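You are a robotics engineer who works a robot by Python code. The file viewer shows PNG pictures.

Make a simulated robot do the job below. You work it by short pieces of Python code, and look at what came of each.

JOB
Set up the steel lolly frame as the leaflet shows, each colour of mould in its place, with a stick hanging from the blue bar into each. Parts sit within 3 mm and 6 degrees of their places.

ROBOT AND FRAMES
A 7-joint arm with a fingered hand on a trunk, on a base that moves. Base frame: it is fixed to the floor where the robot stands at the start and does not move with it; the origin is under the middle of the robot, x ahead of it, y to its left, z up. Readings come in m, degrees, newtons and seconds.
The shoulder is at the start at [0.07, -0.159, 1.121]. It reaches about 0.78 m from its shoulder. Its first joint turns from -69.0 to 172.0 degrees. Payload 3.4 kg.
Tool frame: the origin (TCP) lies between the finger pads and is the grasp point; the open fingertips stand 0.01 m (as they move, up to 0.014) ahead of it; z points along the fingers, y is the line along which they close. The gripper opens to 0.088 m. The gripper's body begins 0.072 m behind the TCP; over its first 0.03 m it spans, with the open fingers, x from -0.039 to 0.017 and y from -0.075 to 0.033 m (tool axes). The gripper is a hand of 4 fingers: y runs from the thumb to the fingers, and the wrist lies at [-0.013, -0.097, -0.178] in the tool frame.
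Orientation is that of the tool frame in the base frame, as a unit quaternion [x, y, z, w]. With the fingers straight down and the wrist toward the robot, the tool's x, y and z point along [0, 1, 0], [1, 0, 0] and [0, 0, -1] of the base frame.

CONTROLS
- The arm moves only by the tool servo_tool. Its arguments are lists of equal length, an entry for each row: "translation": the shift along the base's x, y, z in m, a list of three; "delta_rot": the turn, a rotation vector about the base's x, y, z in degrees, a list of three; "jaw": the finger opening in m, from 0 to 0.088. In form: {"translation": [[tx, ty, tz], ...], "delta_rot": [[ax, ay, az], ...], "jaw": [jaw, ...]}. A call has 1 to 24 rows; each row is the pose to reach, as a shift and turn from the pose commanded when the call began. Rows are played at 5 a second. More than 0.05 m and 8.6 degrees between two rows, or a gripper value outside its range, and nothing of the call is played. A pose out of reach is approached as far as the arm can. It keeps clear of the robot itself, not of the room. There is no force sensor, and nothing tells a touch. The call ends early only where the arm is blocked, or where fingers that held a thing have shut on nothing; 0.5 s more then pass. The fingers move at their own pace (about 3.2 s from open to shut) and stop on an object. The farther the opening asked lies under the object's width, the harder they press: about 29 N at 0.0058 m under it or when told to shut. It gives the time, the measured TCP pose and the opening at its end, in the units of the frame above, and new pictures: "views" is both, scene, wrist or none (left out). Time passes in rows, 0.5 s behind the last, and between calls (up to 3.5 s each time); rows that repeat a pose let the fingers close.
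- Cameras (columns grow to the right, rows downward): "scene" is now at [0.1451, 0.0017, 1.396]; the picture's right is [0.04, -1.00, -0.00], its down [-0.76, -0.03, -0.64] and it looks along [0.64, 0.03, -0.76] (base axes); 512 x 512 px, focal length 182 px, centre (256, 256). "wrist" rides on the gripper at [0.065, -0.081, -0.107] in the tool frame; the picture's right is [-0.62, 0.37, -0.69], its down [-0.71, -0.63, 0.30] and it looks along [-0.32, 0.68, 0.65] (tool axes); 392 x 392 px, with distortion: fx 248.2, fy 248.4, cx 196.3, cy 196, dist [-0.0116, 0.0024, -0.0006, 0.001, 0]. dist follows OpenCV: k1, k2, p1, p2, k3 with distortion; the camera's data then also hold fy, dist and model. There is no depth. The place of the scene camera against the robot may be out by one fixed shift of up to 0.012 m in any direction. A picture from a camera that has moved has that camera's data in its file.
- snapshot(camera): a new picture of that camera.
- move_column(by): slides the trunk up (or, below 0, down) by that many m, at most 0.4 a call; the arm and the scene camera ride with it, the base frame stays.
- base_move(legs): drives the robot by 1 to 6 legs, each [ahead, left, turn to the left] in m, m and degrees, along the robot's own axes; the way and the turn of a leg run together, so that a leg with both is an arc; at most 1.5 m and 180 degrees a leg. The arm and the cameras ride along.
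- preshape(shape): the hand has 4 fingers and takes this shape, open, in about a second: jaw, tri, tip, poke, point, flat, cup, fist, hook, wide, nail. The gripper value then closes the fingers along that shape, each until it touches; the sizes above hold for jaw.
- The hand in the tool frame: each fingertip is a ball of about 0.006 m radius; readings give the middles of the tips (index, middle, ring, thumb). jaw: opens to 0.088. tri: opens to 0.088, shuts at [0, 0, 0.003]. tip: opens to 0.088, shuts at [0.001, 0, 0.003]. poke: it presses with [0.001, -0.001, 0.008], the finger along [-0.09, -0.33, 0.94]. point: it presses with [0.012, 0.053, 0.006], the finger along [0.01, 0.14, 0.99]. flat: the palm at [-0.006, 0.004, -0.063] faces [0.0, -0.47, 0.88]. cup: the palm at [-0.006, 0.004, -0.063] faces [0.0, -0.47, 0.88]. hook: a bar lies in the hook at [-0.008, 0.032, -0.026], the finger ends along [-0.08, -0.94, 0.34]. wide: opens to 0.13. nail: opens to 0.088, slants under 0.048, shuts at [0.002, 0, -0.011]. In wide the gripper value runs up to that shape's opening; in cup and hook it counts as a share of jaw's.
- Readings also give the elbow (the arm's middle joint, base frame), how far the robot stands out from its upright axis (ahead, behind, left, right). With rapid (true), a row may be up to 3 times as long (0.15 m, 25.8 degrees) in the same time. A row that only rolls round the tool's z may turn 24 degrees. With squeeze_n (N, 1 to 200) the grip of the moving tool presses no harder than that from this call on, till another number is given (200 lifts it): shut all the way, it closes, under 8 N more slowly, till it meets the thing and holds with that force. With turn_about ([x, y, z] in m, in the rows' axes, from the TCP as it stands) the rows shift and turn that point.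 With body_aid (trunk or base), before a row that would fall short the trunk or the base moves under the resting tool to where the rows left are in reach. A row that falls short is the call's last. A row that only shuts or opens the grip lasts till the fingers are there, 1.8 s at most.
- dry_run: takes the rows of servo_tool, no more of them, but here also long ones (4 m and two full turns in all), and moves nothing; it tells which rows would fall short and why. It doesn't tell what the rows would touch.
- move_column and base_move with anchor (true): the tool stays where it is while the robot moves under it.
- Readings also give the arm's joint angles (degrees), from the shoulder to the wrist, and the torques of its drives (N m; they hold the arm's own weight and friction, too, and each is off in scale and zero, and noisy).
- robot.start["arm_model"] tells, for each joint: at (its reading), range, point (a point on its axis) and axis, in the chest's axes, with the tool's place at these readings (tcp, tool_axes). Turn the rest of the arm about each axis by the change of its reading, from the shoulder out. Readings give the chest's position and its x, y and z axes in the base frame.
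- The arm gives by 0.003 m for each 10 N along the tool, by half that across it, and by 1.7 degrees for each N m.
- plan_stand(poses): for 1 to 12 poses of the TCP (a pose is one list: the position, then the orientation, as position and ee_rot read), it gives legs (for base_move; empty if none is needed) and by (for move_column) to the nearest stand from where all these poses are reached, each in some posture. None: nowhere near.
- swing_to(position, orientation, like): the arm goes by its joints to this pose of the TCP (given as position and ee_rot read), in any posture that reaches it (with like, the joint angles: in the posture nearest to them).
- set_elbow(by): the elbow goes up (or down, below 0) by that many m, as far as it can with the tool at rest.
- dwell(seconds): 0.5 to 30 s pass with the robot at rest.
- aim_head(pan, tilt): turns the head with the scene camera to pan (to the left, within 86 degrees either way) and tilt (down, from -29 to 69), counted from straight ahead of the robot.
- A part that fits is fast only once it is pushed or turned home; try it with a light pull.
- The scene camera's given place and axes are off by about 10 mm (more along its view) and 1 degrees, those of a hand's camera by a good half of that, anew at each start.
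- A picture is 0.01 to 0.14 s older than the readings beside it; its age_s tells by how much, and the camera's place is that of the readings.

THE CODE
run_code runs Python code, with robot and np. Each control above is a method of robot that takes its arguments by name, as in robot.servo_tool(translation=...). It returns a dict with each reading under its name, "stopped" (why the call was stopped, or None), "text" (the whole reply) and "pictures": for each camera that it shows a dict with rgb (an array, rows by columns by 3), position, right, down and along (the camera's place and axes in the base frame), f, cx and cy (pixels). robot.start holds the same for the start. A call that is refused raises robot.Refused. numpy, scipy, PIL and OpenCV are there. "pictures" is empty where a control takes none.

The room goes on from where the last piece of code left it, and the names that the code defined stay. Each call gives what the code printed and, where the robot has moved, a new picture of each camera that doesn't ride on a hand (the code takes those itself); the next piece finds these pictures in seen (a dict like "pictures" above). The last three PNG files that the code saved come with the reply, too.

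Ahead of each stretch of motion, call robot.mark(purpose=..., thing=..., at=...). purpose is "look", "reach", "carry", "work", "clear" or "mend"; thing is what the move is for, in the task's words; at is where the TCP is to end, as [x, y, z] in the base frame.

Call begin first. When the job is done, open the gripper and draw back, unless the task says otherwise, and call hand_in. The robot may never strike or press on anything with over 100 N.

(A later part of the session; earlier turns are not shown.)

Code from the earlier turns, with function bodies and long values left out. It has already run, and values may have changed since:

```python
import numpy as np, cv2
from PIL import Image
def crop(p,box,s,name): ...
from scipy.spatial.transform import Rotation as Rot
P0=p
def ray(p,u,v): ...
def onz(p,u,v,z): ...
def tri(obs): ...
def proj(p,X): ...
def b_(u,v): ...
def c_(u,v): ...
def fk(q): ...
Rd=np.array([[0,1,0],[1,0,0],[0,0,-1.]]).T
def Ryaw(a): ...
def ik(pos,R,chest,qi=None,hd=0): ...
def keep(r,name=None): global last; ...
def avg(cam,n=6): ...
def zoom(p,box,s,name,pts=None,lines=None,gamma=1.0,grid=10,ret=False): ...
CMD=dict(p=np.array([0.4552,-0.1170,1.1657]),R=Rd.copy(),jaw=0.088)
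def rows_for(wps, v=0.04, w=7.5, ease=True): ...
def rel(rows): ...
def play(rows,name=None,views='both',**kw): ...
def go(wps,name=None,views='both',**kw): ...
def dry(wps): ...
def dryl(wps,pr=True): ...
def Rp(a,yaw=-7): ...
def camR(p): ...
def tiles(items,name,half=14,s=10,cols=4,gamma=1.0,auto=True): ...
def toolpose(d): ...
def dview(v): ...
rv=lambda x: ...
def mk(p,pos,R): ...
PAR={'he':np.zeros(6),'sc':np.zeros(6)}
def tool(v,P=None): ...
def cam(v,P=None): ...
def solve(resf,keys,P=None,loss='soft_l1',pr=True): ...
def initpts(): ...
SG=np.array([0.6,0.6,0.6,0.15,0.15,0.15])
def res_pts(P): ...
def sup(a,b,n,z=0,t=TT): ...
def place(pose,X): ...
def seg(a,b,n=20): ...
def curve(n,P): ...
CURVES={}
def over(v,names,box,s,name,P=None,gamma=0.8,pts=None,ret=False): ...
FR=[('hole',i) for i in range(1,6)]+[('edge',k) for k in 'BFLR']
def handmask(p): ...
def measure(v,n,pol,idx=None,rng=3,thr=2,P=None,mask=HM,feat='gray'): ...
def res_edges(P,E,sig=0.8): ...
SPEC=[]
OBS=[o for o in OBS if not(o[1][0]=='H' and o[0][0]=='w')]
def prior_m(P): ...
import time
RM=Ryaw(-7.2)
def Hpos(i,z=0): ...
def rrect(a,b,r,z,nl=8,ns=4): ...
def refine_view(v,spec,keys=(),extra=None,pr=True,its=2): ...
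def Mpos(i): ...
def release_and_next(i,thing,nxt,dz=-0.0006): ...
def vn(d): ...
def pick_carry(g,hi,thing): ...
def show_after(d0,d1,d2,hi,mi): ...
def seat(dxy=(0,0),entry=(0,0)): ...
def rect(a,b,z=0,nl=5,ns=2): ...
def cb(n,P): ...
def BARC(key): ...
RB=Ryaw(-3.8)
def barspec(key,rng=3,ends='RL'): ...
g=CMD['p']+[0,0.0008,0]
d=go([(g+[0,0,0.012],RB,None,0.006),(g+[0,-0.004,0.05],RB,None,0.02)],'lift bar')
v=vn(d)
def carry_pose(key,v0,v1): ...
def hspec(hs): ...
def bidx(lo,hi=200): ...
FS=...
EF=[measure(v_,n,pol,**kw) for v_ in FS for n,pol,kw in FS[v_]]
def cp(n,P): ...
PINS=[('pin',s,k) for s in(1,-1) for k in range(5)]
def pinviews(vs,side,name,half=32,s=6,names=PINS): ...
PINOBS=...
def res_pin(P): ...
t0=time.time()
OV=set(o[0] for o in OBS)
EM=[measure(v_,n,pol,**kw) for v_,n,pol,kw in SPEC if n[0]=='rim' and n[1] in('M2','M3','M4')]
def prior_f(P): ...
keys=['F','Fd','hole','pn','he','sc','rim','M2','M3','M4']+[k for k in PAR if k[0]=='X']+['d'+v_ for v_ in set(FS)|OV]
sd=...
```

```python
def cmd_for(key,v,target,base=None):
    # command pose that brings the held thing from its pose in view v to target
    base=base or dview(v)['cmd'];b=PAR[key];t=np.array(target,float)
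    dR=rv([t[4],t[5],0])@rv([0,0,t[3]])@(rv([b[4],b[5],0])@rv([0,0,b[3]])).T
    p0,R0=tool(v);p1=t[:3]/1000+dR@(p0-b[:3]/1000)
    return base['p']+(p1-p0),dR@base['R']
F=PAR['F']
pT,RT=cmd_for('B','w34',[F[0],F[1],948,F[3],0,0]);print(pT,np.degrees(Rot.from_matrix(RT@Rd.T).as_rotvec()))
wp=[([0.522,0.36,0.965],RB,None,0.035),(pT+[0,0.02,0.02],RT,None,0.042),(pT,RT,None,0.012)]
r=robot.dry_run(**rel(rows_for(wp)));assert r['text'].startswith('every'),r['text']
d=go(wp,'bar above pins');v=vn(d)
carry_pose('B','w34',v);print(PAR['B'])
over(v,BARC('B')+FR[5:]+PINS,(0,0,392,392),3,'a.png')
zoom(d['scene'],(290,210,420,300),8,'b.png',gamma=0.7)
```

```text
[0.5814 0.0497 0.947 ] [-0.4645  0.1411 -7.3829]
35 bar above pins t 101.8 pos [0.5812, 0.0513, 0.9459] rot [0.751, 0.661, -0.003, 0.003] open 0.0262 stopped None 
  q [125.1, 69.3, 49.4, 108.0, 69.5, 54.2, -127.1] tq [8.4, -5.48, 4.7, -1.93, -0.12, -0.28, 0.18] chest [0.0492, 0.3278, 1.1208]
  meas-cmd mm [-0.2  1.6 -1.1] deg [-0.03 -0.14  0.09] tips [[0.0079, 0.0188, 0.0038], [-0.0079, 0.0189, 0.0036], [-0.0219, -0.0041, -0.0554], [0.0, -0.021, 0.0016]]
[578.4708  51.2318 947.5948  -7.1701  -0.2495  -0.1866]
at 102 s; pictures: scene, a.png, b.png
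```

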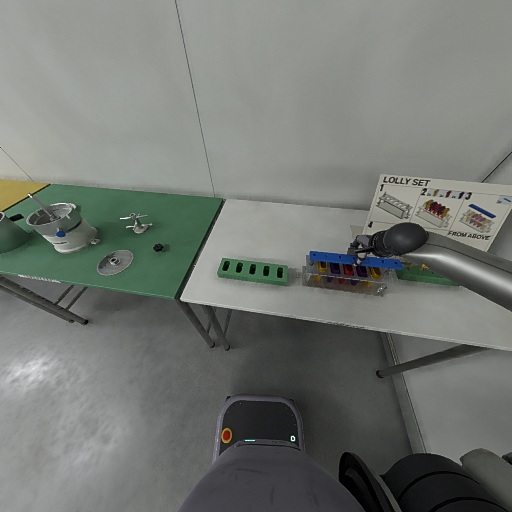

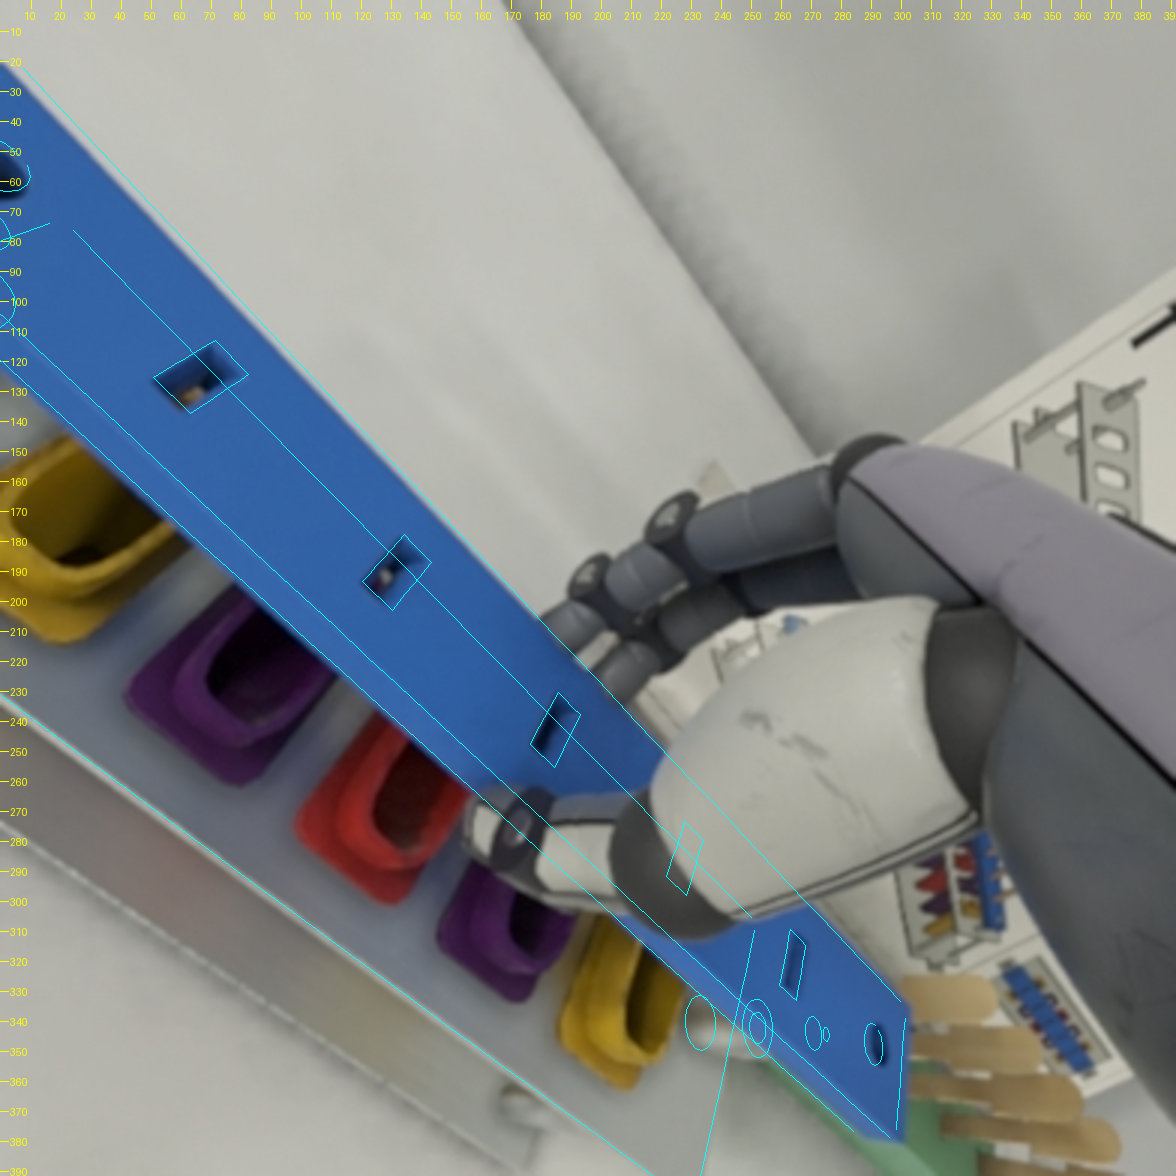

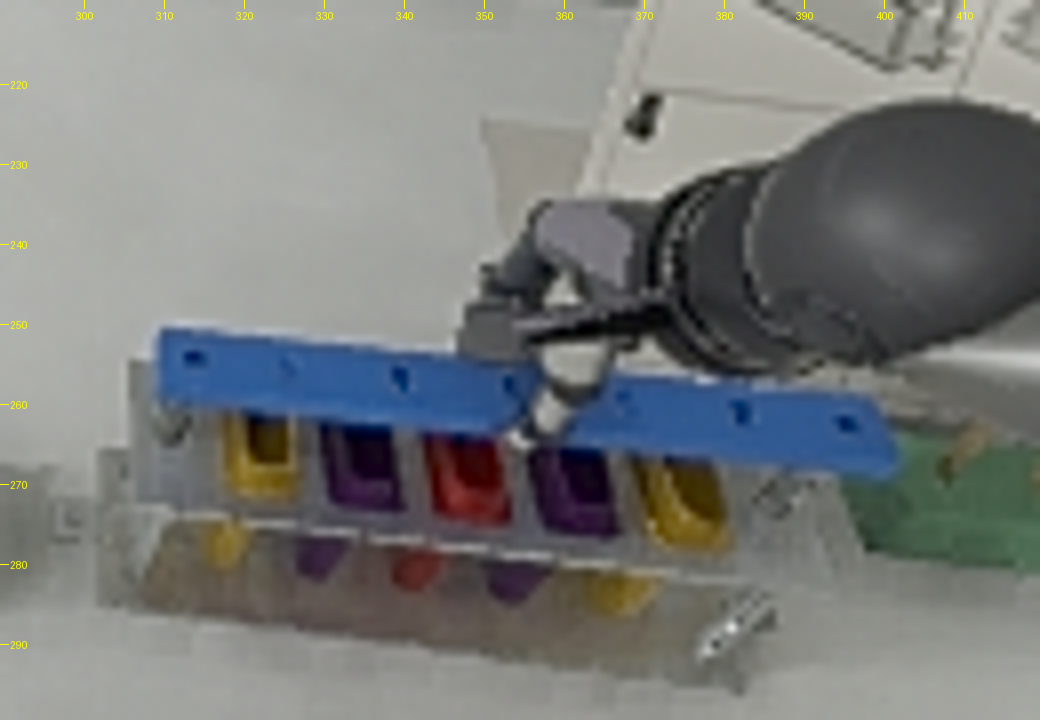

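```python
PAR['fl']=np.array([28.3,15.2,12.])
SV={5:'w9',4:'w14',3:'w19',2:'w24',1:'w29'}
for i in SV: PAR['S%d'%i]=np.r_[Hpos(i,13)*1000,PAR['F'][3],0,0]
def sspec(i,near=False):
    k='S%d'%i
    return [(('rim',k),1,dict(feat='max',thr=2,rng=2,idx=range(17,32) if near else (range(8,32) if i in(2,4) else None))),(('flg',k),1,dict(feat='min',thr=4,rng=2.5,idx=range(11,26) if near else range(4,24)))]
for it in range(2):
    ES=[measure(SV[i],n,pol,**kw) for i in SV for n,pol,kw in sspec(i)]
    sd=solve(lambda P:np.r_[res_edges(P,ES),np.concatenate([np.r_[(P['S%d'%i][2]-907)/0.1,P['S%d'%i][4:]/0.05] for i in SV])],['fl']+['S%d'%i for i in SV])
print(PAR['fl'])
for i in SV: print(i,PAR['S%d'%i][:3]-Hpos(i)*1000,PAR['S%d'%i][3])
# front edge bias from earlier views
def fe(v_,idx=None): return measure(v_,('edge','F'),1,thr=3,rng=2,idx=idx)
print([(v_,len(fe(v_)[2]),round(float(np.median(res_edges(PAR,[fe(v_)],1))),2)) for v_ in('w9','w14','w19','w24','w29')])
def fitbar(v):
    refine_view(v,sum([sspec(i,True) for i in SV],[])+barspec('B',3),['B'],lambda P:P['B'][4:]/5,its=3)
    b=PAR['B'];t=PAR['Bd'][2]
    for s in(1,-1):
        e=(place(b,np.array([0,s*121.1,-t]))-place(PAR['F'],np.array([0,s*121.1,41])))*1000;print('hole bottom - pin top',s,e.round(2))
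fitbar(v)
print(np.median(res_edges(PAR,[fe(v)],1)))
over(v,BARC('B')+FR[5:]+PINS+[(k,'S%d'%i) for i in SV for k in('rim','flg')],(0,0,320,392),3,'a.png')
over(v,BARC('B')+PINS,(200,300,320,392),9,'b.png')
```

```text
rms 0.6600716549955589
rms 0.5380451568476775
[28.5455 14.9579 13.4803]
5 [-0.1823 -0.897  13.0363] -6.752615839664182
4 [ 0.1383 -0.4052 13.0116] -7.610185659801159
3 [ 0.0504 -0.9375 13.0546] -7.742129231568017
2 [-0.2133 -0.4628 13.0144] -7.095614883258139
1 [-0.4695 -1.6488 13.0688] -6.818416123188451
[('w9', 11, 0.6), ('w14', 16, 0.6), ('w19', 18, 0.5), ('w24', 18, 0.75), ('w29', 15, 0.1)]
rms 0.6197789298147506
[15, 12, 0, 0, 14, 13, 15, 15, 15, 6, 29, 20, 8, 0, 16, 5, 9, 9, 8, 0, 7]
dw35 [ 0.49 -1.23 -1.85  0.1   0.06 -0.04] [0.16 0.13 0.27 0.13 0.15 0.07]
B [578.99  50.05 945.57  -7.24  -0.83   1.43] [0.2  0.16 0.31 0.1  0.18 0.55]
hole bottom - pin top 1 [-0.98 -1.39 -0.69]
hole bottom - pin top -1 [-1.05 -1.34  3.56]
0.9000000000000108
at 102 s; pictures: a.png, b.png
```

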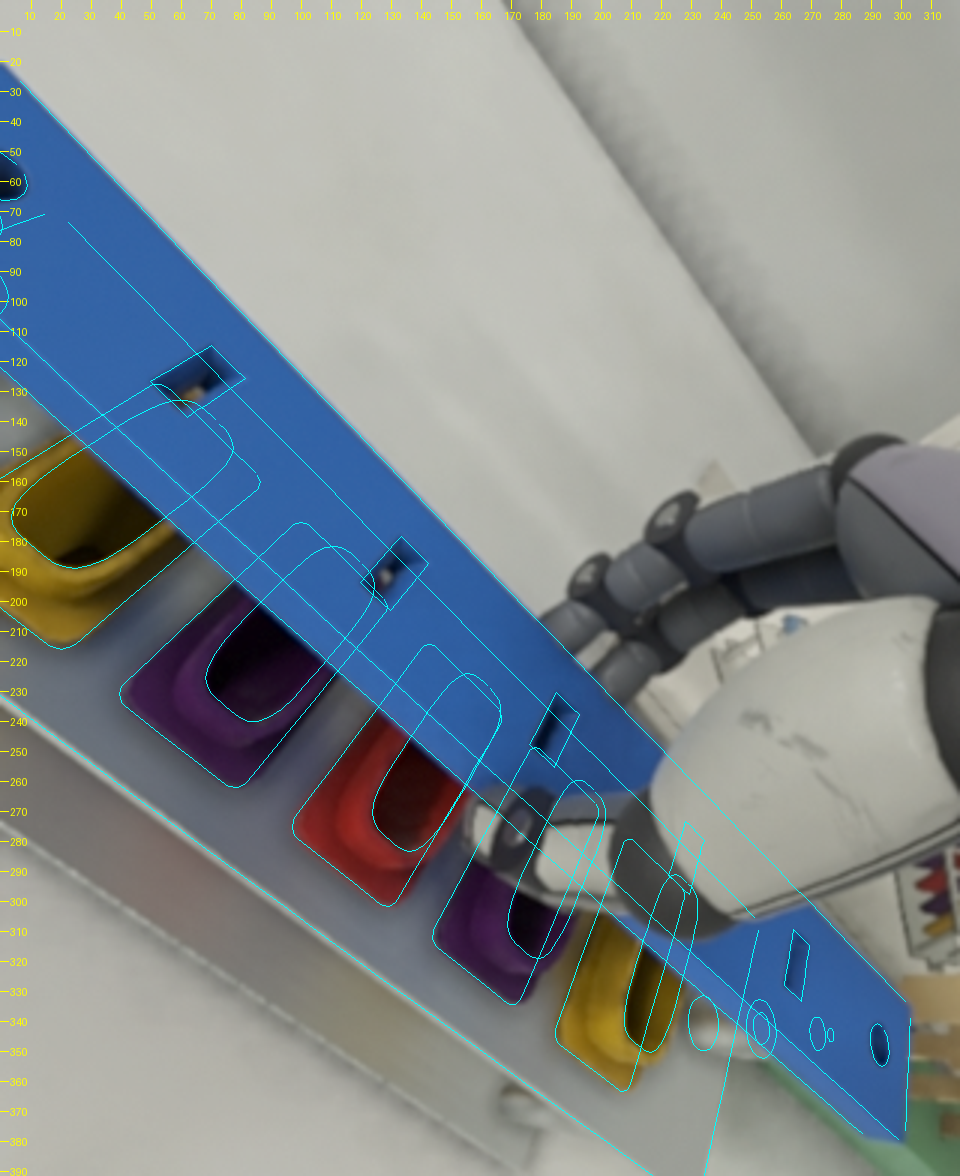

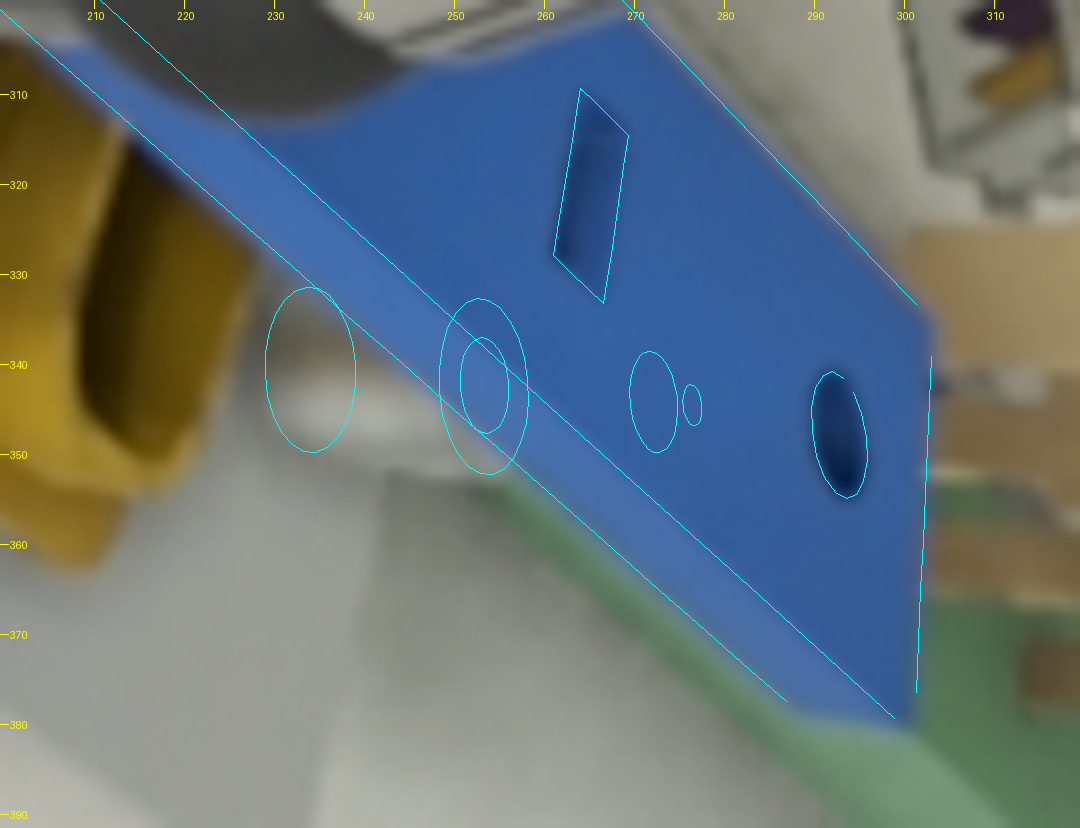

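```python
pT,RT=cmd_for('B',v,[F[0]+0.4,F[1]-0.55,PAR['B'][2],F[3],0,1.0]);print(pT-CMD['p'])
d=go([(pT,RT,None,0.004),(pT+[0,0,-0.012],RT,None,0.003)],'bar on pins');v0=v;v=vn(d)
carry_pose('B',v0,v);fitbar(v)
over(v,BARC('B')+FR[5:]+PINS,(0,0,320,392),3,'a.png')
zoom(d['scene'],(290,210,420,300),8,'b.png',gamma=0.7)
```

```text
[0.0012 0.0007 0.    ]
36 bar on pins t 103.6 pos [0.5826, 0.0524, 0.9345] rot [0.751, 0.661, 0.005, -0.003] open 0.0259 stopped None 
  q [123.7, 69.4, 48.8, 107.6, 68.5, 51.8, -126.0] tq [8.13, -6.04, 4.54, -1.93, -0.16, -0.55, 0.24] chest [0.049, 0.3277, 1.1208]
  meas-cmd mm [-0.   2.  -0.5] deg [0.26 0.06 0.07] tips [[0.0083, 0.0179, 0.0041], [-0.0079, 0.0189, 0.0036], [-0.0219, -0.0041, -0.0554], [0.0, -0.021, 0.0016]]
rms 0.8097403434815486
[15, 13, 0, 2, 9, 10, 15, 15, 15, 6, 29, 17, 8, 0, 16, 5, 9, 9, 9, 0, 7]
dw36 [ 0.99 -1.45 -1.36  0.07  0.06 -0.06] [0.14 0.11 0.25 0.12 0.15 0.07]
B [580.41  50.7  934.56  -7.14   0.03   1.04] [0.19 0.15 0.29 0.1  0.18 0.56]
hole bottom - pin top 1 [ 0.31 -0.57 -9.79]
hole bottom - pin top -1 [ 0.63 -0.61 -9.37]
at 104 s; pictures: scene, a.png, b.png
```

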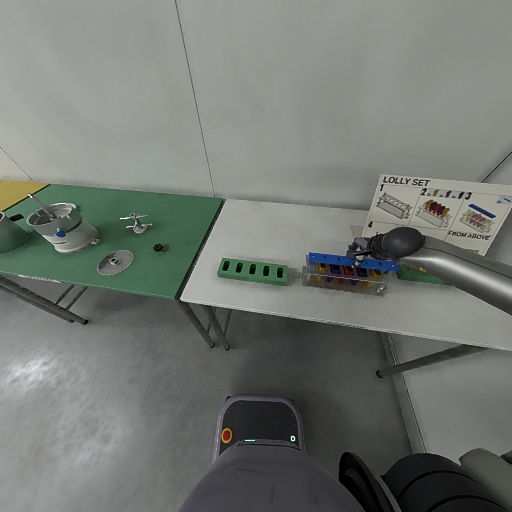

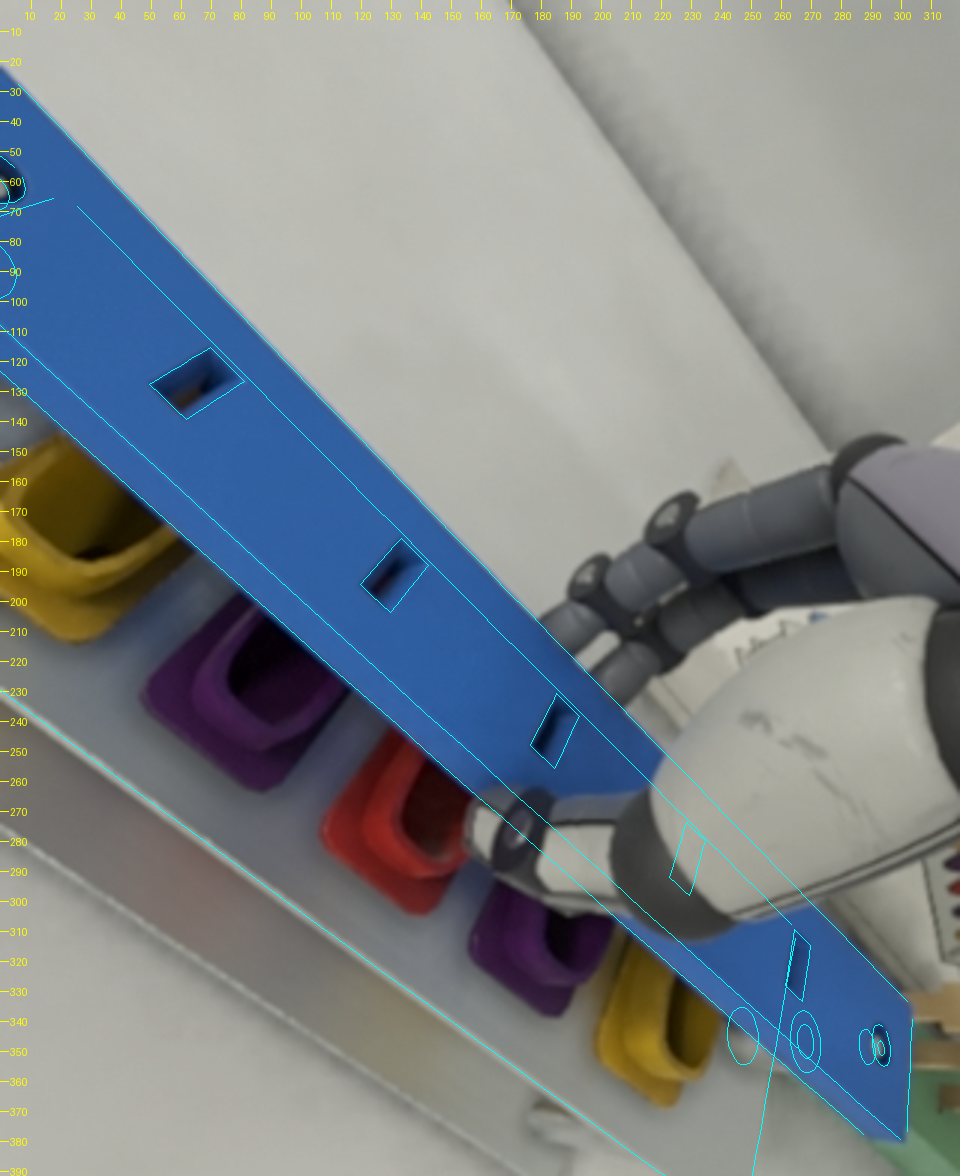

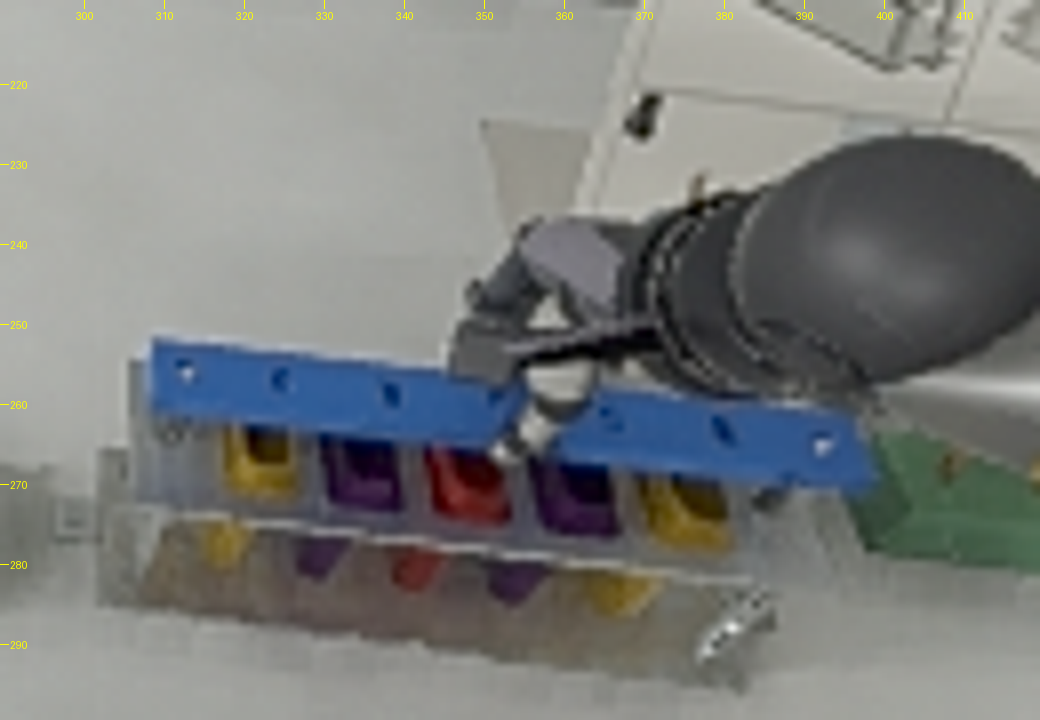

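```python
d=go([(CMD['p']+[-0.0003,0,-0.0135],RT,None,0.004)],'bar down');v0=v;v=vn(d)
carry_pose('B',v0,v);print(PAR['B']);fitbar(v);print(PAR['B'][:3]-tool(v)[0]*1000)
over(v,BARC('B')+FR[5:]+PINS,(0,0,320,392),3,'a.png')
zoom(cam(v),(200,300,330,392),9,'b.png',gamma=0.8)
```

```text
37 bar down t 104.9 pos [0.5821, 0.0517, 0.9235] rot [0.751, 0.661, 0.006, -0.002] open 0.0259 stopped None 
  q [122.5, 69.2, 48.0, 107.7, 66.7, 50.3, -124.5] tq [7.02, -6.02, 4.05, -1.1, 0.08, -0.41, 0.23] chest [0.049, 0.3277, 1.1209]
  meas-cmd mm [-0.2  1.3  2. ] deg [ 0.25 -0.1   0.07] tips [[0.0083, 0.0179, 0.0041], [-0.0079, 0.0189, 0.0036], [-0.0219, -0.0041, -0.0554], [0.0, -0.021, 0.0016]]
[579.3758  52.4296 923.528   -7.0861  -0.0652   0.8819]
rms 0.9138049333689818
[14, 13, 0, 5, 7, 8, 15, 14, 15, 6, 29, 14, 7, 0, 15, 3, 9, 9, 9, 0, 7]
dw37 [ 0.89 -1.57 -0.71  0.13  0.07 -0.04] [0.12 0.1  0.23 0.13 0.15 0.07]
B [580.93  50.56 922.28  -7.42  -0.13   0.81] [0.2  0.15 0.31 0.12 0.2  0.59]
hole bottom - pin top 1 [  1.46  -0.8  -22.35]
hole bottom - pin top -1 [  0.59  -0.69 -21.38]
[-2.05    0.4287  0.314 ]
at 105 s; pictures: scene, a.png, b.png
```

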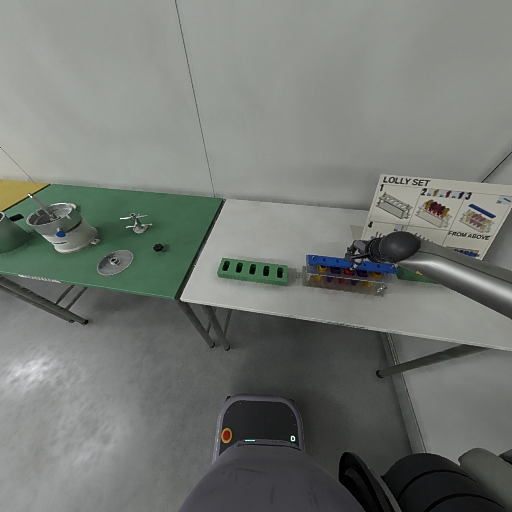

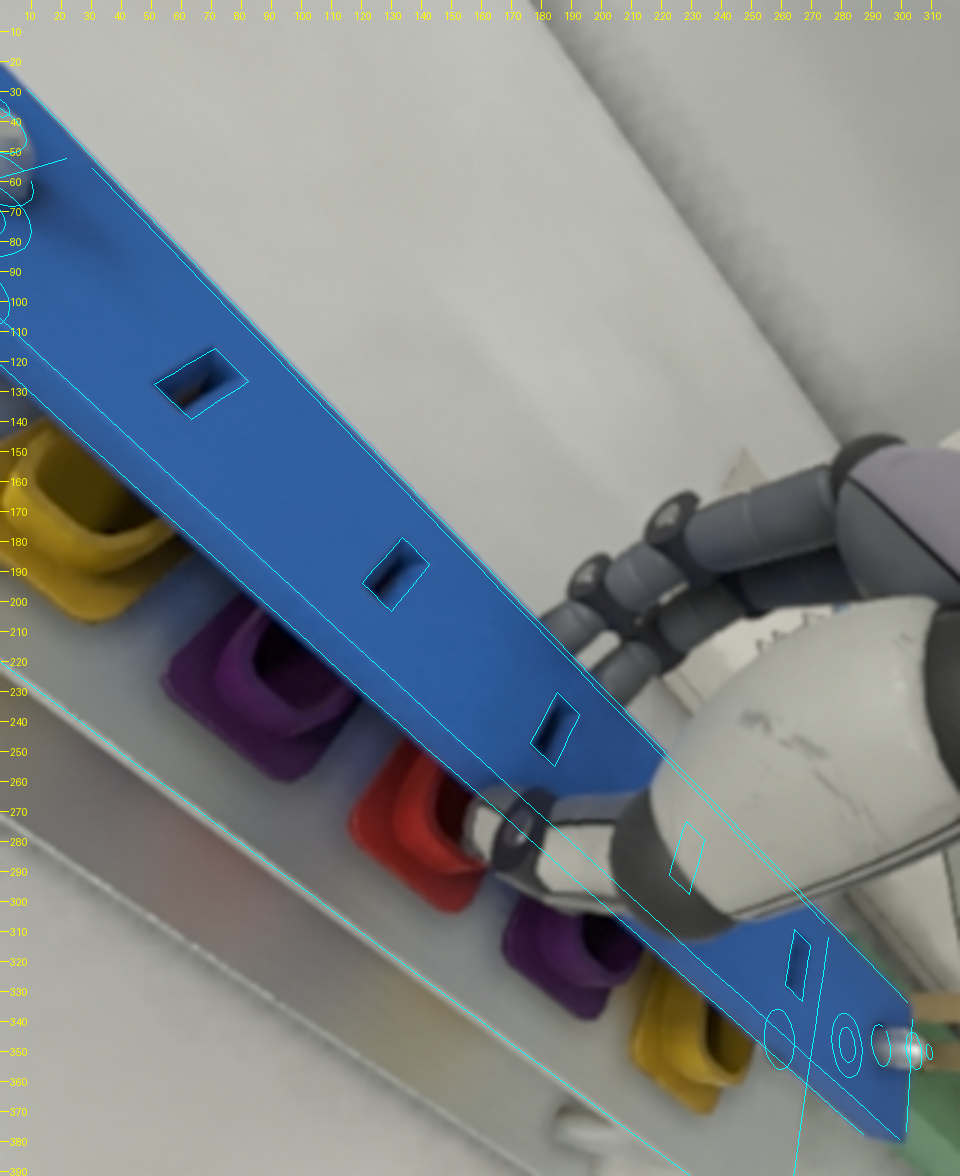

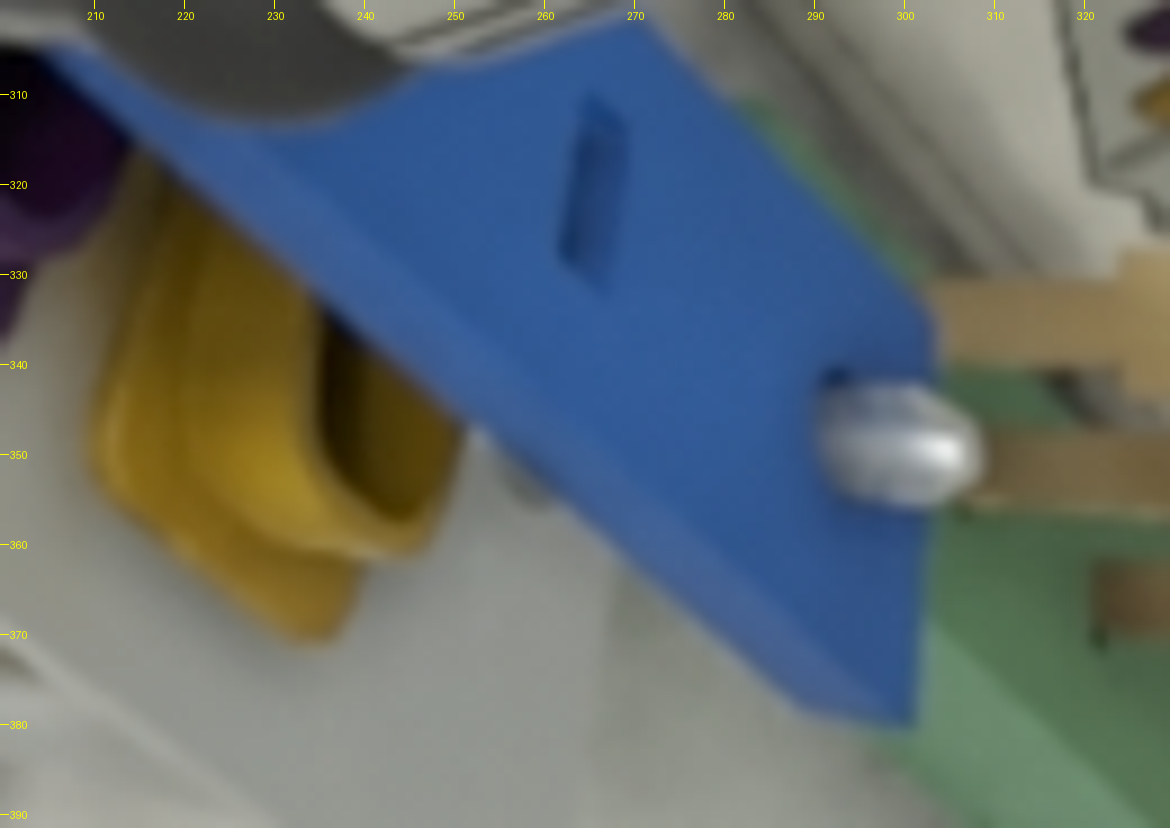

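```python
p=CMD['p'].copy()
robot.mark(purpose='clear',thing='blue bar',at=list(p+[0,0,0.06]))
CMD['jaw']=0.05
d=play([(p,RT,0.05)]+rows_for([(p+[0,0,0.012],RT,0.05,0.012),(p+[0,0,0.065],RM,0.05,0.03)]),'bar released');v=vn(d)
fitbar(v)
over(v,BARC('B')+FR[5:]+PINS,(0,100,392,392),3,'a.png')
zoom(d['scene'],(290,210,490,310),6,'b.png',gamma=0.7)
```

```text
38 bar released t 107.5 pos [0.5837, 0.0528, 0.9884] rot [0.752, 0.659, 0.0, -0.002] open 0.0508 stopped None 
  q [130.1, 68.8, 50.8, 106.8, 75.7, 58.4, -131.1] tq [8.47, -6.53, 4.59, -2.17, -0.03, -0.22, 0.19] chest [0.0491, 0.3278, 1.1208]
  meas-cmd mm [1.4 2.4 1.9] deg [ 0.17  0.15 -0.34] tips [[0.0066, 0.0313, 0.0038], [-0.0066, 0.0306, 0.0029], [-0.0209, -0.0068, -0.0478], [-0.0003, -0.0309, 0.0039]]
rms 0.8034911795228223
[11, 12, 0, 10, 15, 14, 15, 14, 6, 5, 26, 8, 7, 0, 16, 0, 9, 9, 9, 0, 0]
dw38 [ 0.07 -1.1  -0.75  0.15  0.07 -0.  ] [0.24 0.25 0.39 0.15 0.14 0.08]
B [579.58  51.   923.95  -7.     0.37   0.19] [0.29 0.21 0.66 0.16 0.35 1.07]
hole bottom - pin top 1 [ -0.66  -0.18 -19.47]
hole bottom - pin top -1 [  0.22  -0.29 -20.92]
at 108 s; pictures: scene, a.png, b.png
```

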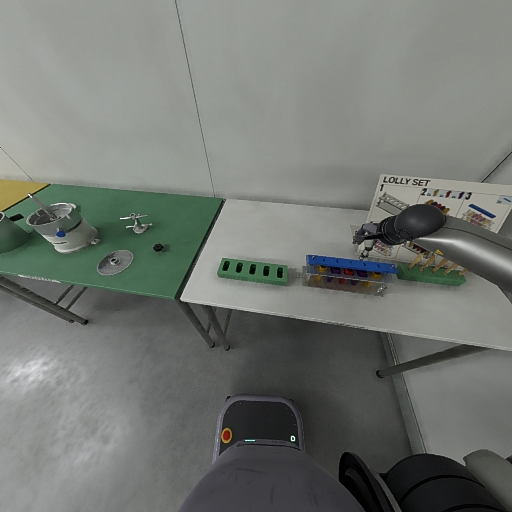

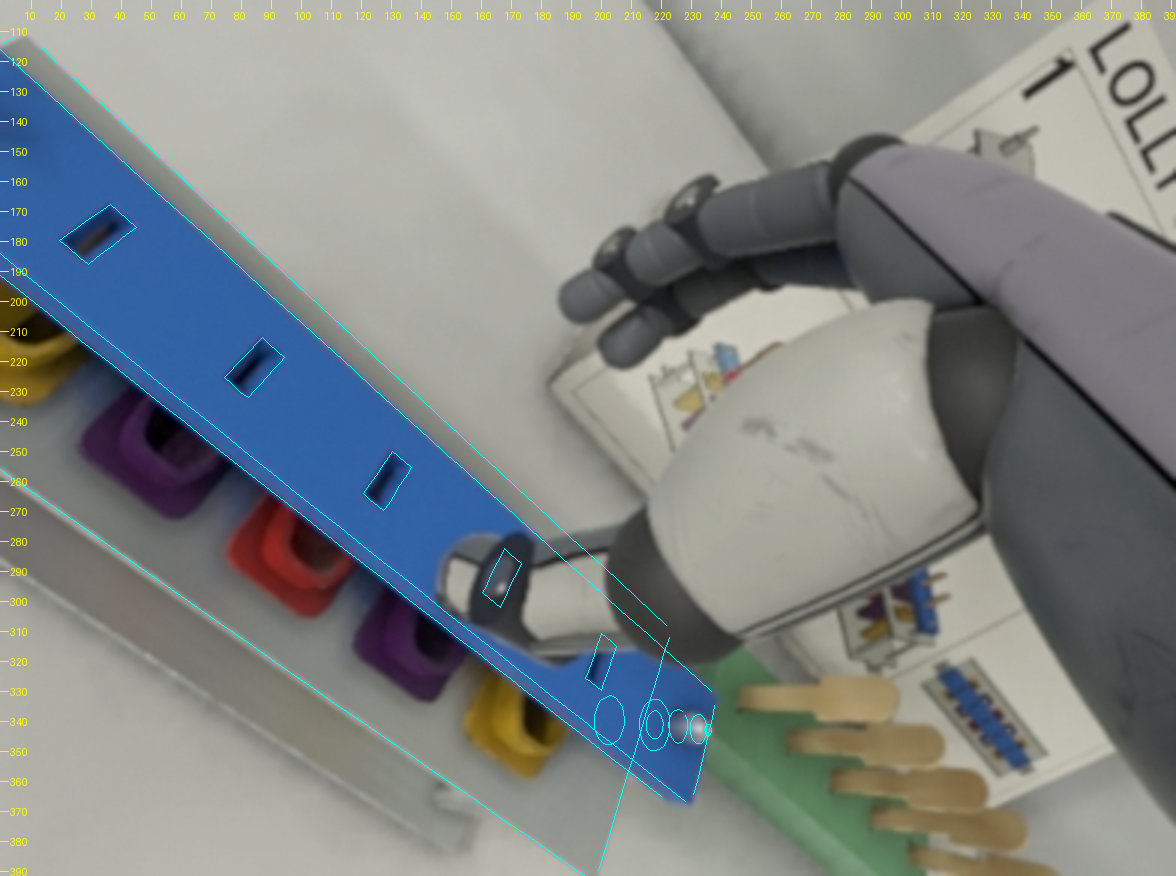

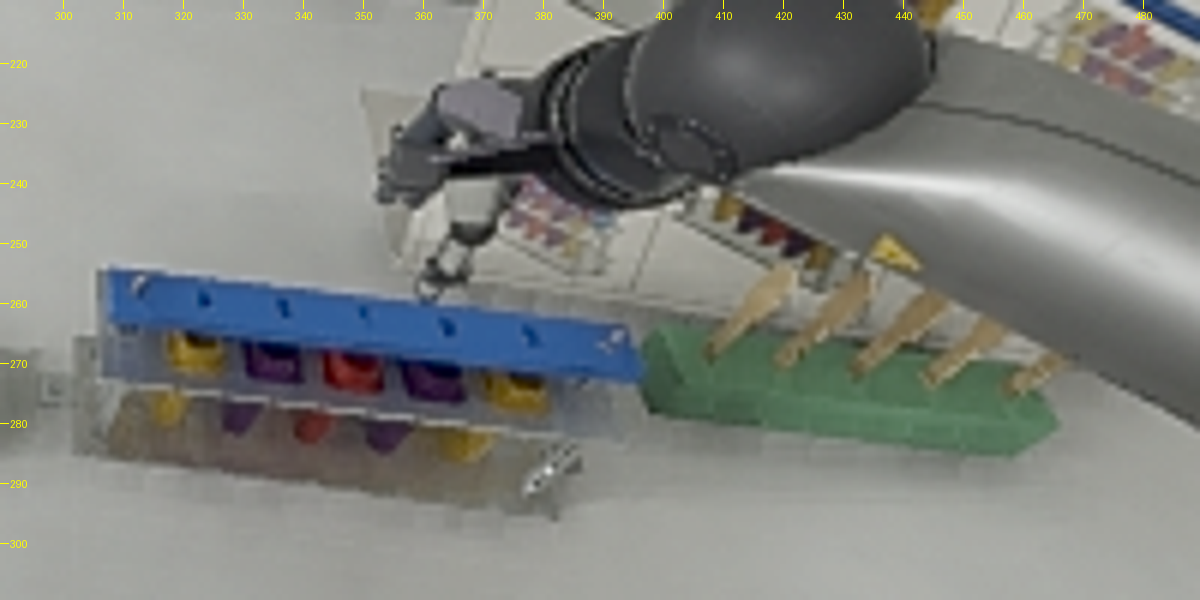

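```python
SO={'w38':[((246,332.3),(299,333)),((262,346.5),(314.7,348)),((277,359.5),(329,363.5)),((290,372),(342,377))],
'w0':[((134,232.5),(159,222)),((146.7,247.7),(173,240)),((159,263),(186.7,256)),((171.7,277.3),(199,272))],
'ws':[((6,75),(18,42)),((23,96),(38,67)),((40,117),(58,91)),((57,137),(76,114)),((73,156),(90,137))]}
for i in range(4):
    for k in range(2):
        X,e=tri([(cam(v_),*SO[v_][i][k]) for v_ in SO]);print(i,k,X*1000,(np.array(e)*1000).round(1))
PAR['K']=np.array([603.,-285,850,-9]);PAR['st']=np.array([42.,5.,8.5,38,75])
def stick_outline(st,z0=0):
    _,wb,wh,zs,zt=st
    a=np.radians([20,45,70,90,110,135,160])
    return np.r_[seg([wb,0,z0],[wb,0,zs],10),seg([wh,0,zs],[wh,0,zt-wh],8),np.stack([wh*np.cos(a),0*a,zt-wh+wh*np.sin(a)],1),seg([-wh,0,zt-wh],[-wh,0,zs],8),seg([-wb,0,zs],[-wb,0,z0],10)]
CURVES['stk']=lambda n,P:place(P['K'],stick_outline(P['st'])+[0,(3-n[1])*P['st'][0],0])
def rk(P): return np.concatenate([proj(cam(v_),place(P['K'],np.array([0,(2-i)*P['st'][0],k*P['st'][4]])))[0]-SO[v_][i][k] for v_ in SO for i in range(len(SO[v_])) for k in range(2)]+[P['st'][1:4]-[5,8.5,38]])
solve(rk,['K','st']);print(PAR['K'],PAR['st'])
STK=[('stk',i) for i in range(1,6)]
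over('w38',STK,(230,310,360,392),9,'a.png');over('w7',STK,(220,290,370,392),8,'b.png')
qn=np.array(last['joint angles'])
def Kpos(i,z=0): return place(PAR['K'],np.array([0,(3-i)*PAR['st'][0],z]))
for ch,hd in (([0.09,0.0,1.12],0),([0.11,-0.03,1.12],0),([0.11,0.0,1.18],0),([0.11,-0.06,1.12],0)):
    print(ch,hd);q=np.array([130,20,20,100,50,-50,-120.])
    for n,ps in [('H1 up',Hpos(1,140)),('H1',Hpos(1,55)),('H5 up',Hpos(5,140)),('s1',Kpos(1,65)),('s5',Kpos(5,65)),('s5 up',Kpos(5,130))]:
        q,e,el=ik(ps,Ryaw(82),np.array(ch),q,hd);print('  ',n,ps,q.round(0),round(e,1),el.round(2))
```

```text
0 0 [ 611.5747 -184.0049  855.6932] [1.6 1.2 1.2]
0 1 [ 614.7558 -185.6871  932.011 ] [1.4 1.5 0.7]
1 0 [ 605.7832 -222.7872  856.412 ] [1.  1.1 0.8]
1 1 [ 609.9553 -225.8121  931.6687] [1.4 2.  1.3]
2 0 [ 600.1875 -262.8293  856.2244] [1.  1.3 0.7]
2 1 [ 605.3067 -266.0768  931.6198] [1.5 1.8 1.1]
3 0 [ 595.3108 -303.406   855.6214] [1.2 1.7 1. ]
3 1 [ 600.0549 -305.8882  930.9048] [1.2 1.7 1. ]
rms 1.131340660277173
[ 602.7941 -263.972   854.3513   -7.8683] [40.0552  5.      8.5    38.     77.3048]
[0.09, 0.0, 1.12] 0
   H1 up [0.5903 0.1348 1.034 ] [113.  15.  74.  78. -49. -52. -29.] 0.0 [ 0.42 -0.2   1.22]
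   H1 [0.5903 0.1348 0.949 ] [105.  15.  71.  81. -56. -44. -29.] 0.0 [ 0.43 -0.2   1.18]
   H5 up [ 0.5692 -0.0323  1.034 ] [117.  45.  72.  98. -49. -58. -39.] 0.0 [ 0.36 -0.34  1.21]
   s1 [ 0.6138 -0.1846  0.9194] [108.  54.  58.  81. -40. -60. -73.] 0.0 [ 0.34 -0.37  1.16]
   s5 [ 0.5918 -0.3433  0.9194] [111.  62.  50.  63. -33. -77. -96.] 0.0 [ 0.31 -0.39  1.16]
   s5 up [ 0.5918 -0.3433  0.9844] [120.  61.  50.  63. -34. -83. -90.] 0.0 [ 0.3  -0.39  1.18]
[0.11, -0.03, 1.12] 0
   H1 up [0.5903 0.1348 1.034 ] [113.  12.  76.  80. -53. -51. -23.] 0.0 [ 0.44 -0.22  1.22]
   H1 [0.5903 0.1348 0.949 ] [104.  12.  73.  83. -61. -43. -22.] 0.0 [ 0.45 -0.22  1.18]
   H5 up [ 0.5692 -0.0323  1.034 ] [116.  43.  73. 102. -52. -55. -32.] 0.0 [ 0.38 -0.36  1.21]
   s1 [ 0.6138 -0.1846  0.9194] [108.  56.  61.  90. -45. -56. -66.] 0.0 [ 0.35 -0.4   1.16]
   s5 [ 0.5918 -0.3433  0.9194] [111.  68.  56.  77. -41. -73. -87.] 0.0 [ 0.3  -0.44  1.15]
   s5 up [ 0.5918 -0.3433  0.9844] [118.  68.  59.  76. -43. -81. -81.] 0.0 [ 0.3  -0.44  1.17]
[0.11, 0.0, 1.18] 0
   H1 up [0.5903 0.1348 1.034 ] [108.  17.  72.  87. -57. -44. -24.] 0.0 [ 0.44 -0.21  1.26]
   H1 [0.5903 0.1348 0.949 ] [ 99.  16.  68.  86. -64. -36. -25.] 0.0 [ 0.45 -0.21  1.22]
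   H5 up [ 0.5692 -0.0323  1.034 ] [112.  48.  68. 106. -56. -50. -37.] 0.0 [ 0.37 -0.35  1.25]
   s1 [ 0.6138 -0.1846  0.9194] [102.  56.  57.  86. -42. -52. -76.] 0.0 [ 0.36 -0.38  1.2 ]
   s5 [ 0.5918 -0.3433  0.9194] [103.  66.  53.  68. -35. -70. -99.] 0.0 [ 0.32 -0.4   1.19]
   s5 up [ 0.5918 -0.3433  0.9844] [113.  68.  53.  71. -39. -77. -92.] 0.0 [ 0.3  -0.41  1.21]
[0.11, -0.06, 1.12] 0
   H1 up [0.5903 0.1348 1.034 ] [111.   6.  78.  74. -55. -52. -21.] 0.0 [ 0.44 -0.22  1.22]
   H1 [0.5903 0.1348 0.949 ] [102.   6.  75.  77. -63. -44. -20.] 0.0 [ 0.46 -0.22  1.17]
   H5 up [ 0.5692 -0.0323  1.034 ] [116.  38.  74. 101. -53. -53. -29.] 0.0 [ 0.4  -0.37  1.22]
   s1 [ 0.6138 -0.1846  0.9194] [108.  53.  61.  92. -46. -53. -62.] 0.0 [ 0.36 -0.42  1.17]
   s5 [ 0.5918 -0.3433  0.9194] [110.  68.  58.  82. -43. -69. -82.] 0.0 [ 0.3  -0.47  1.15]
   s5 up [ 0.5918 -0.3433  0.9844] [117.  68.  61.  82. -44. -77. -76.] 0.0 [ 0.3  -0.47  1.17]
at 108 s; pictures: a.png, b.png
```

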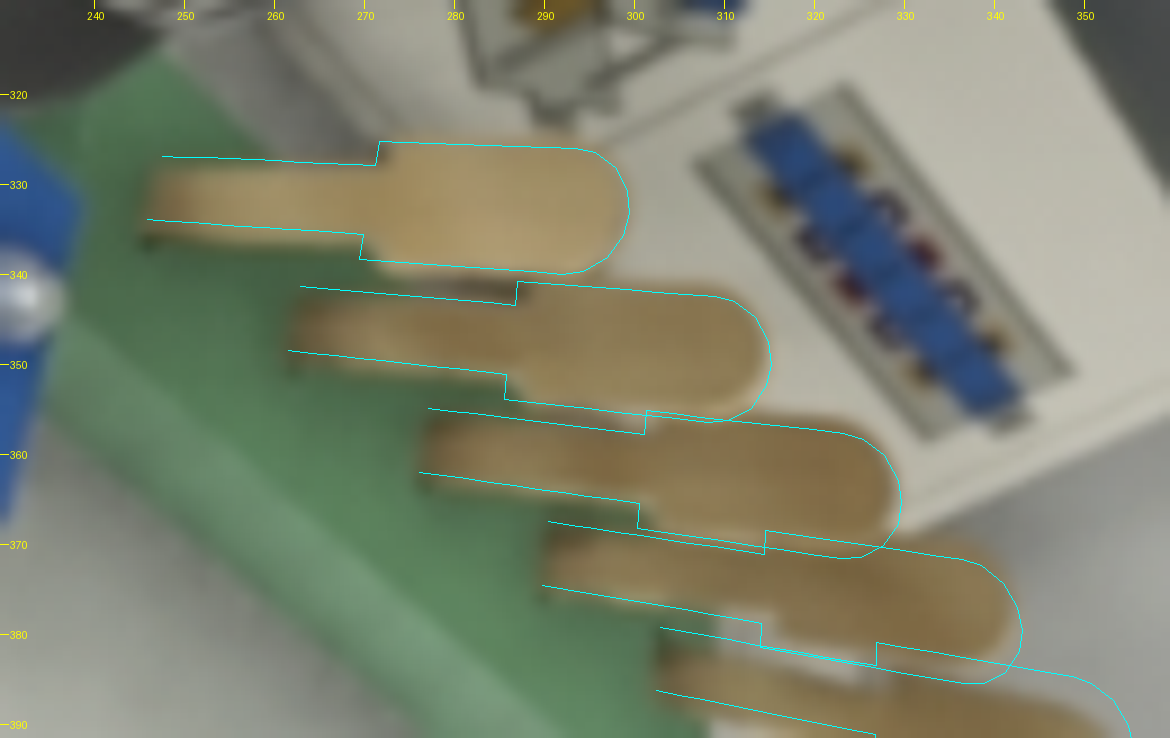

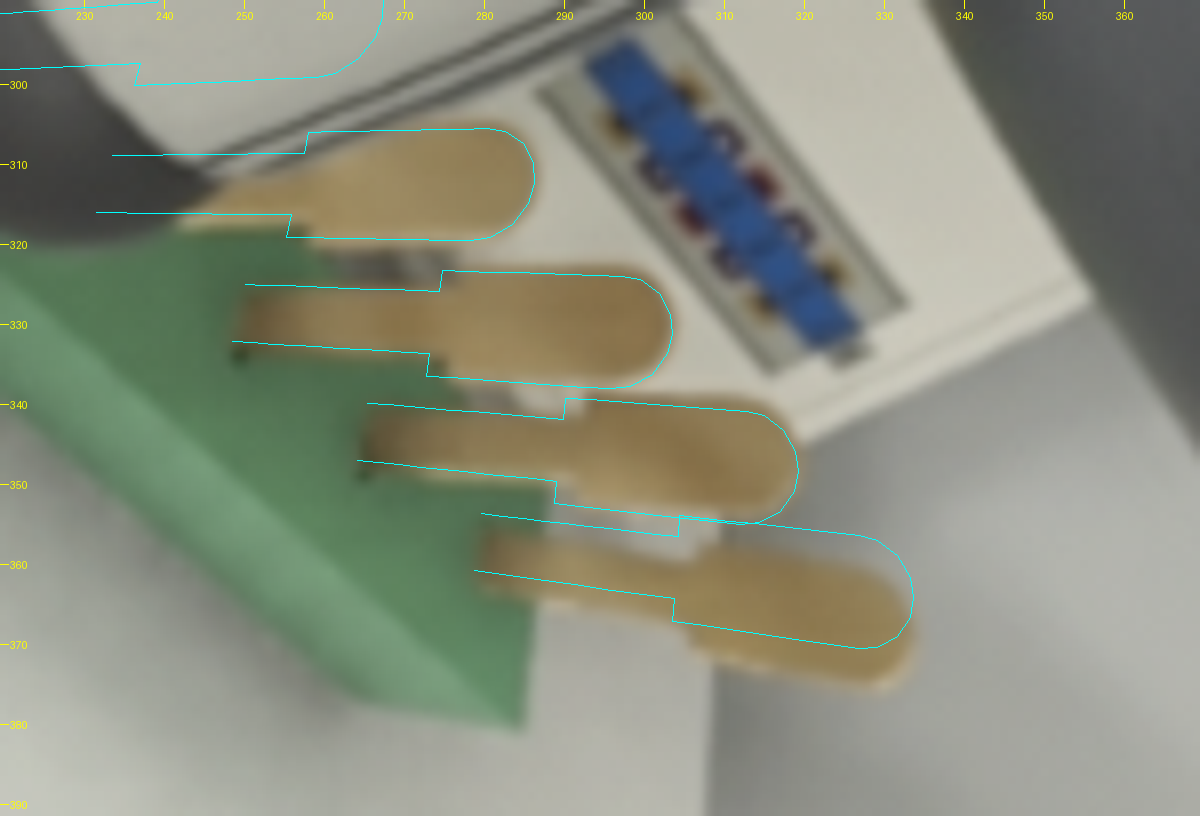

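```python
RS=Ryaw(82.2)
print(last['elbow'],last['robot x, y, heading'])
dryl([([0.58,0.05,1.03],RS)])
dryl([([0.56,0.05,1.03],Rp(25,20)),([0.56,0.05,1.03],RS)])
dryl([([0.56,0.05,1.05],Rp(45,20)),([0.56,0.05,1.03],RS)])
dryl([([0.56,0.15,1.03],RS)])
ch=np.array(last['chest position']);qn=np.array(last['joint angles'])
for tgt in ([0.555,0.085,1.02],):
  for qi in ([108,54,58,81,-40,-60,-73],[137,-1,3,96,-129,48,62],[137,20,10,96,40,-55,-118]):
    q,e,el=ik(tgt,RS,ch,qi);print(q.round(0),e,el)
    for s in np.linspace(0,1,7):
        p_,R_,e_=fk(qn+(q-qn)*s);print('   ',p_+ch,R_[:,2].round(2),e_+ch)
for uv in [(335,335),(345,400),(355,455)]: print(onz(cam('s0'),*uv,0))
zoom(P0,(300,290,440,480),6,'a.png')
```

```text
[0.2237, -0.0804, 1.1857] [0.0504, 0.3305, 0.0]
would fall short: row 1 (row 1: joint 7 at its end (1 is at the shoulder); short by 0.031 m and 63.0 degrees; another posture of the arm reaches the last pose; with body_aid the robot looks for a place from which the rows are in reach)
every row is in reach
every row is in reach
would fall short: row 1 (row 1: joint 7 at its end (1 is at the shoulder); short by 0.068 m and 58.0 degrees; another posture of the arm reaches the last pose; with body_aid the robot looks for a place from which the rows are in reach)
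[120.  60.  61.  79. -41. -77. -71.] 0.000700302241895914 [ 0.2647 -0.0601  1.1887]
    [0.5814 0.0516 0.9898] [-0. -0. -1.] [ 0.2235 -0.0821  1.1865]
    [0.6629 0.0577 1.0565] [ 0.44  0.04 -0.9 ] [ 0.2302 -0.0789  1.1879]
    [0.6958 0.0901 1.1205] [ 0.68  0.18 -0.71] [ 0.2371 -0.0754  1.1889]
    [0.6859 0.1344 1.1466] [ 0.7   0.35 -0.62] [ 0.2439 -0.0718  1.1894]
    [0.6501 0.1617 1.1234] [ 0.55  0.44 -0.71] [ 0.2509 -0.0681  1.1896]
    [0.604  0.1468 1.0693] [ 0.3   0.33 -0.9 ] [ 0.2578 -0.0642  1.1894]
    [0.555 0.085 1.02 ] [ 0.  0. -1.] [ 0.2647 -0.0601  1.1887]
[ 136.    3.  -32.   79. -126.   84.   52.] 0.0015304993199913525 [0.328  0.1395 1.3065]
    [0.5814 0.0516 0.9898] [-0. -0. -1.] [ 0.2235 -0.0821  1.1865]
    [ 0.6355 -0.0296  0.9958] [ 0.21 -0.4  -0.89] [ 0.2566 -0.0571  1.2121]
    [ 0.6906 -0.0524  1.0666] [ 0.57 -0.62 -0.54] [ 0.2838 -0.0261  1.2361]
    [0.7248 0.0139 1.1345] [ 0.92 -0.37 -0.14] [0.3046 0.0099 1.2581]
    [0.7103 0.1177 1.1291] [ 0.96  0.21 -0.17] [0.319  0.05   1.2775]
    [0.644  0.1567 1.0588] [ 0.59  0.45 -0.67] [0.3268 0.0934 1.2939]
    [0.555 0.085 1.02 ] [ 0.  0. -1.] [0.328  0.1395 1.3065]
[120.  60.  61.  79. -41. -77. -71.] 0.0007004226695108616 [ 0.2647 -0.0601  1.1887]
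    [0.5814 0.0516 0.9898] [-0. -0. -1.] [ 0.2235 -0.0821  1.1865]
    [0.6629 0.0577 1.0565] [ 0.44  0.04 -0.9 ] [ 0.2302 -0.0789  1.1879]
    [0.6958 0.0901 1.1205] [ 0.68  0.18 -0.71] [ 0.2371 -0.0754  1.1889]
    [0.6859 0.1344 1.1466] [ 0.7   0.35 -0.62] [ 0.2439 -0.0718  1.1894]
    [0.6501 0.1617 1.1234] [ 0.55  0.44 -0.71] [ 0.2509 -0.0681  1.1896]
    [0.604  0.1468 1.0693] [ 0.3   0.33 -0.9 ] [ 0.2578 -0.0642  1.1894]
    [0.555 0.085 1.02 ] [ 0.  0. -1.] [ 0.2647 -0.0601  1.1887]
[ 0.5886 -0.5428  0.    ]
[ 0.2158 -0.5103  0.    ]
[-0.0081 -0.4987  0.    ]
at 108 s; pictures: scene, a.png
```

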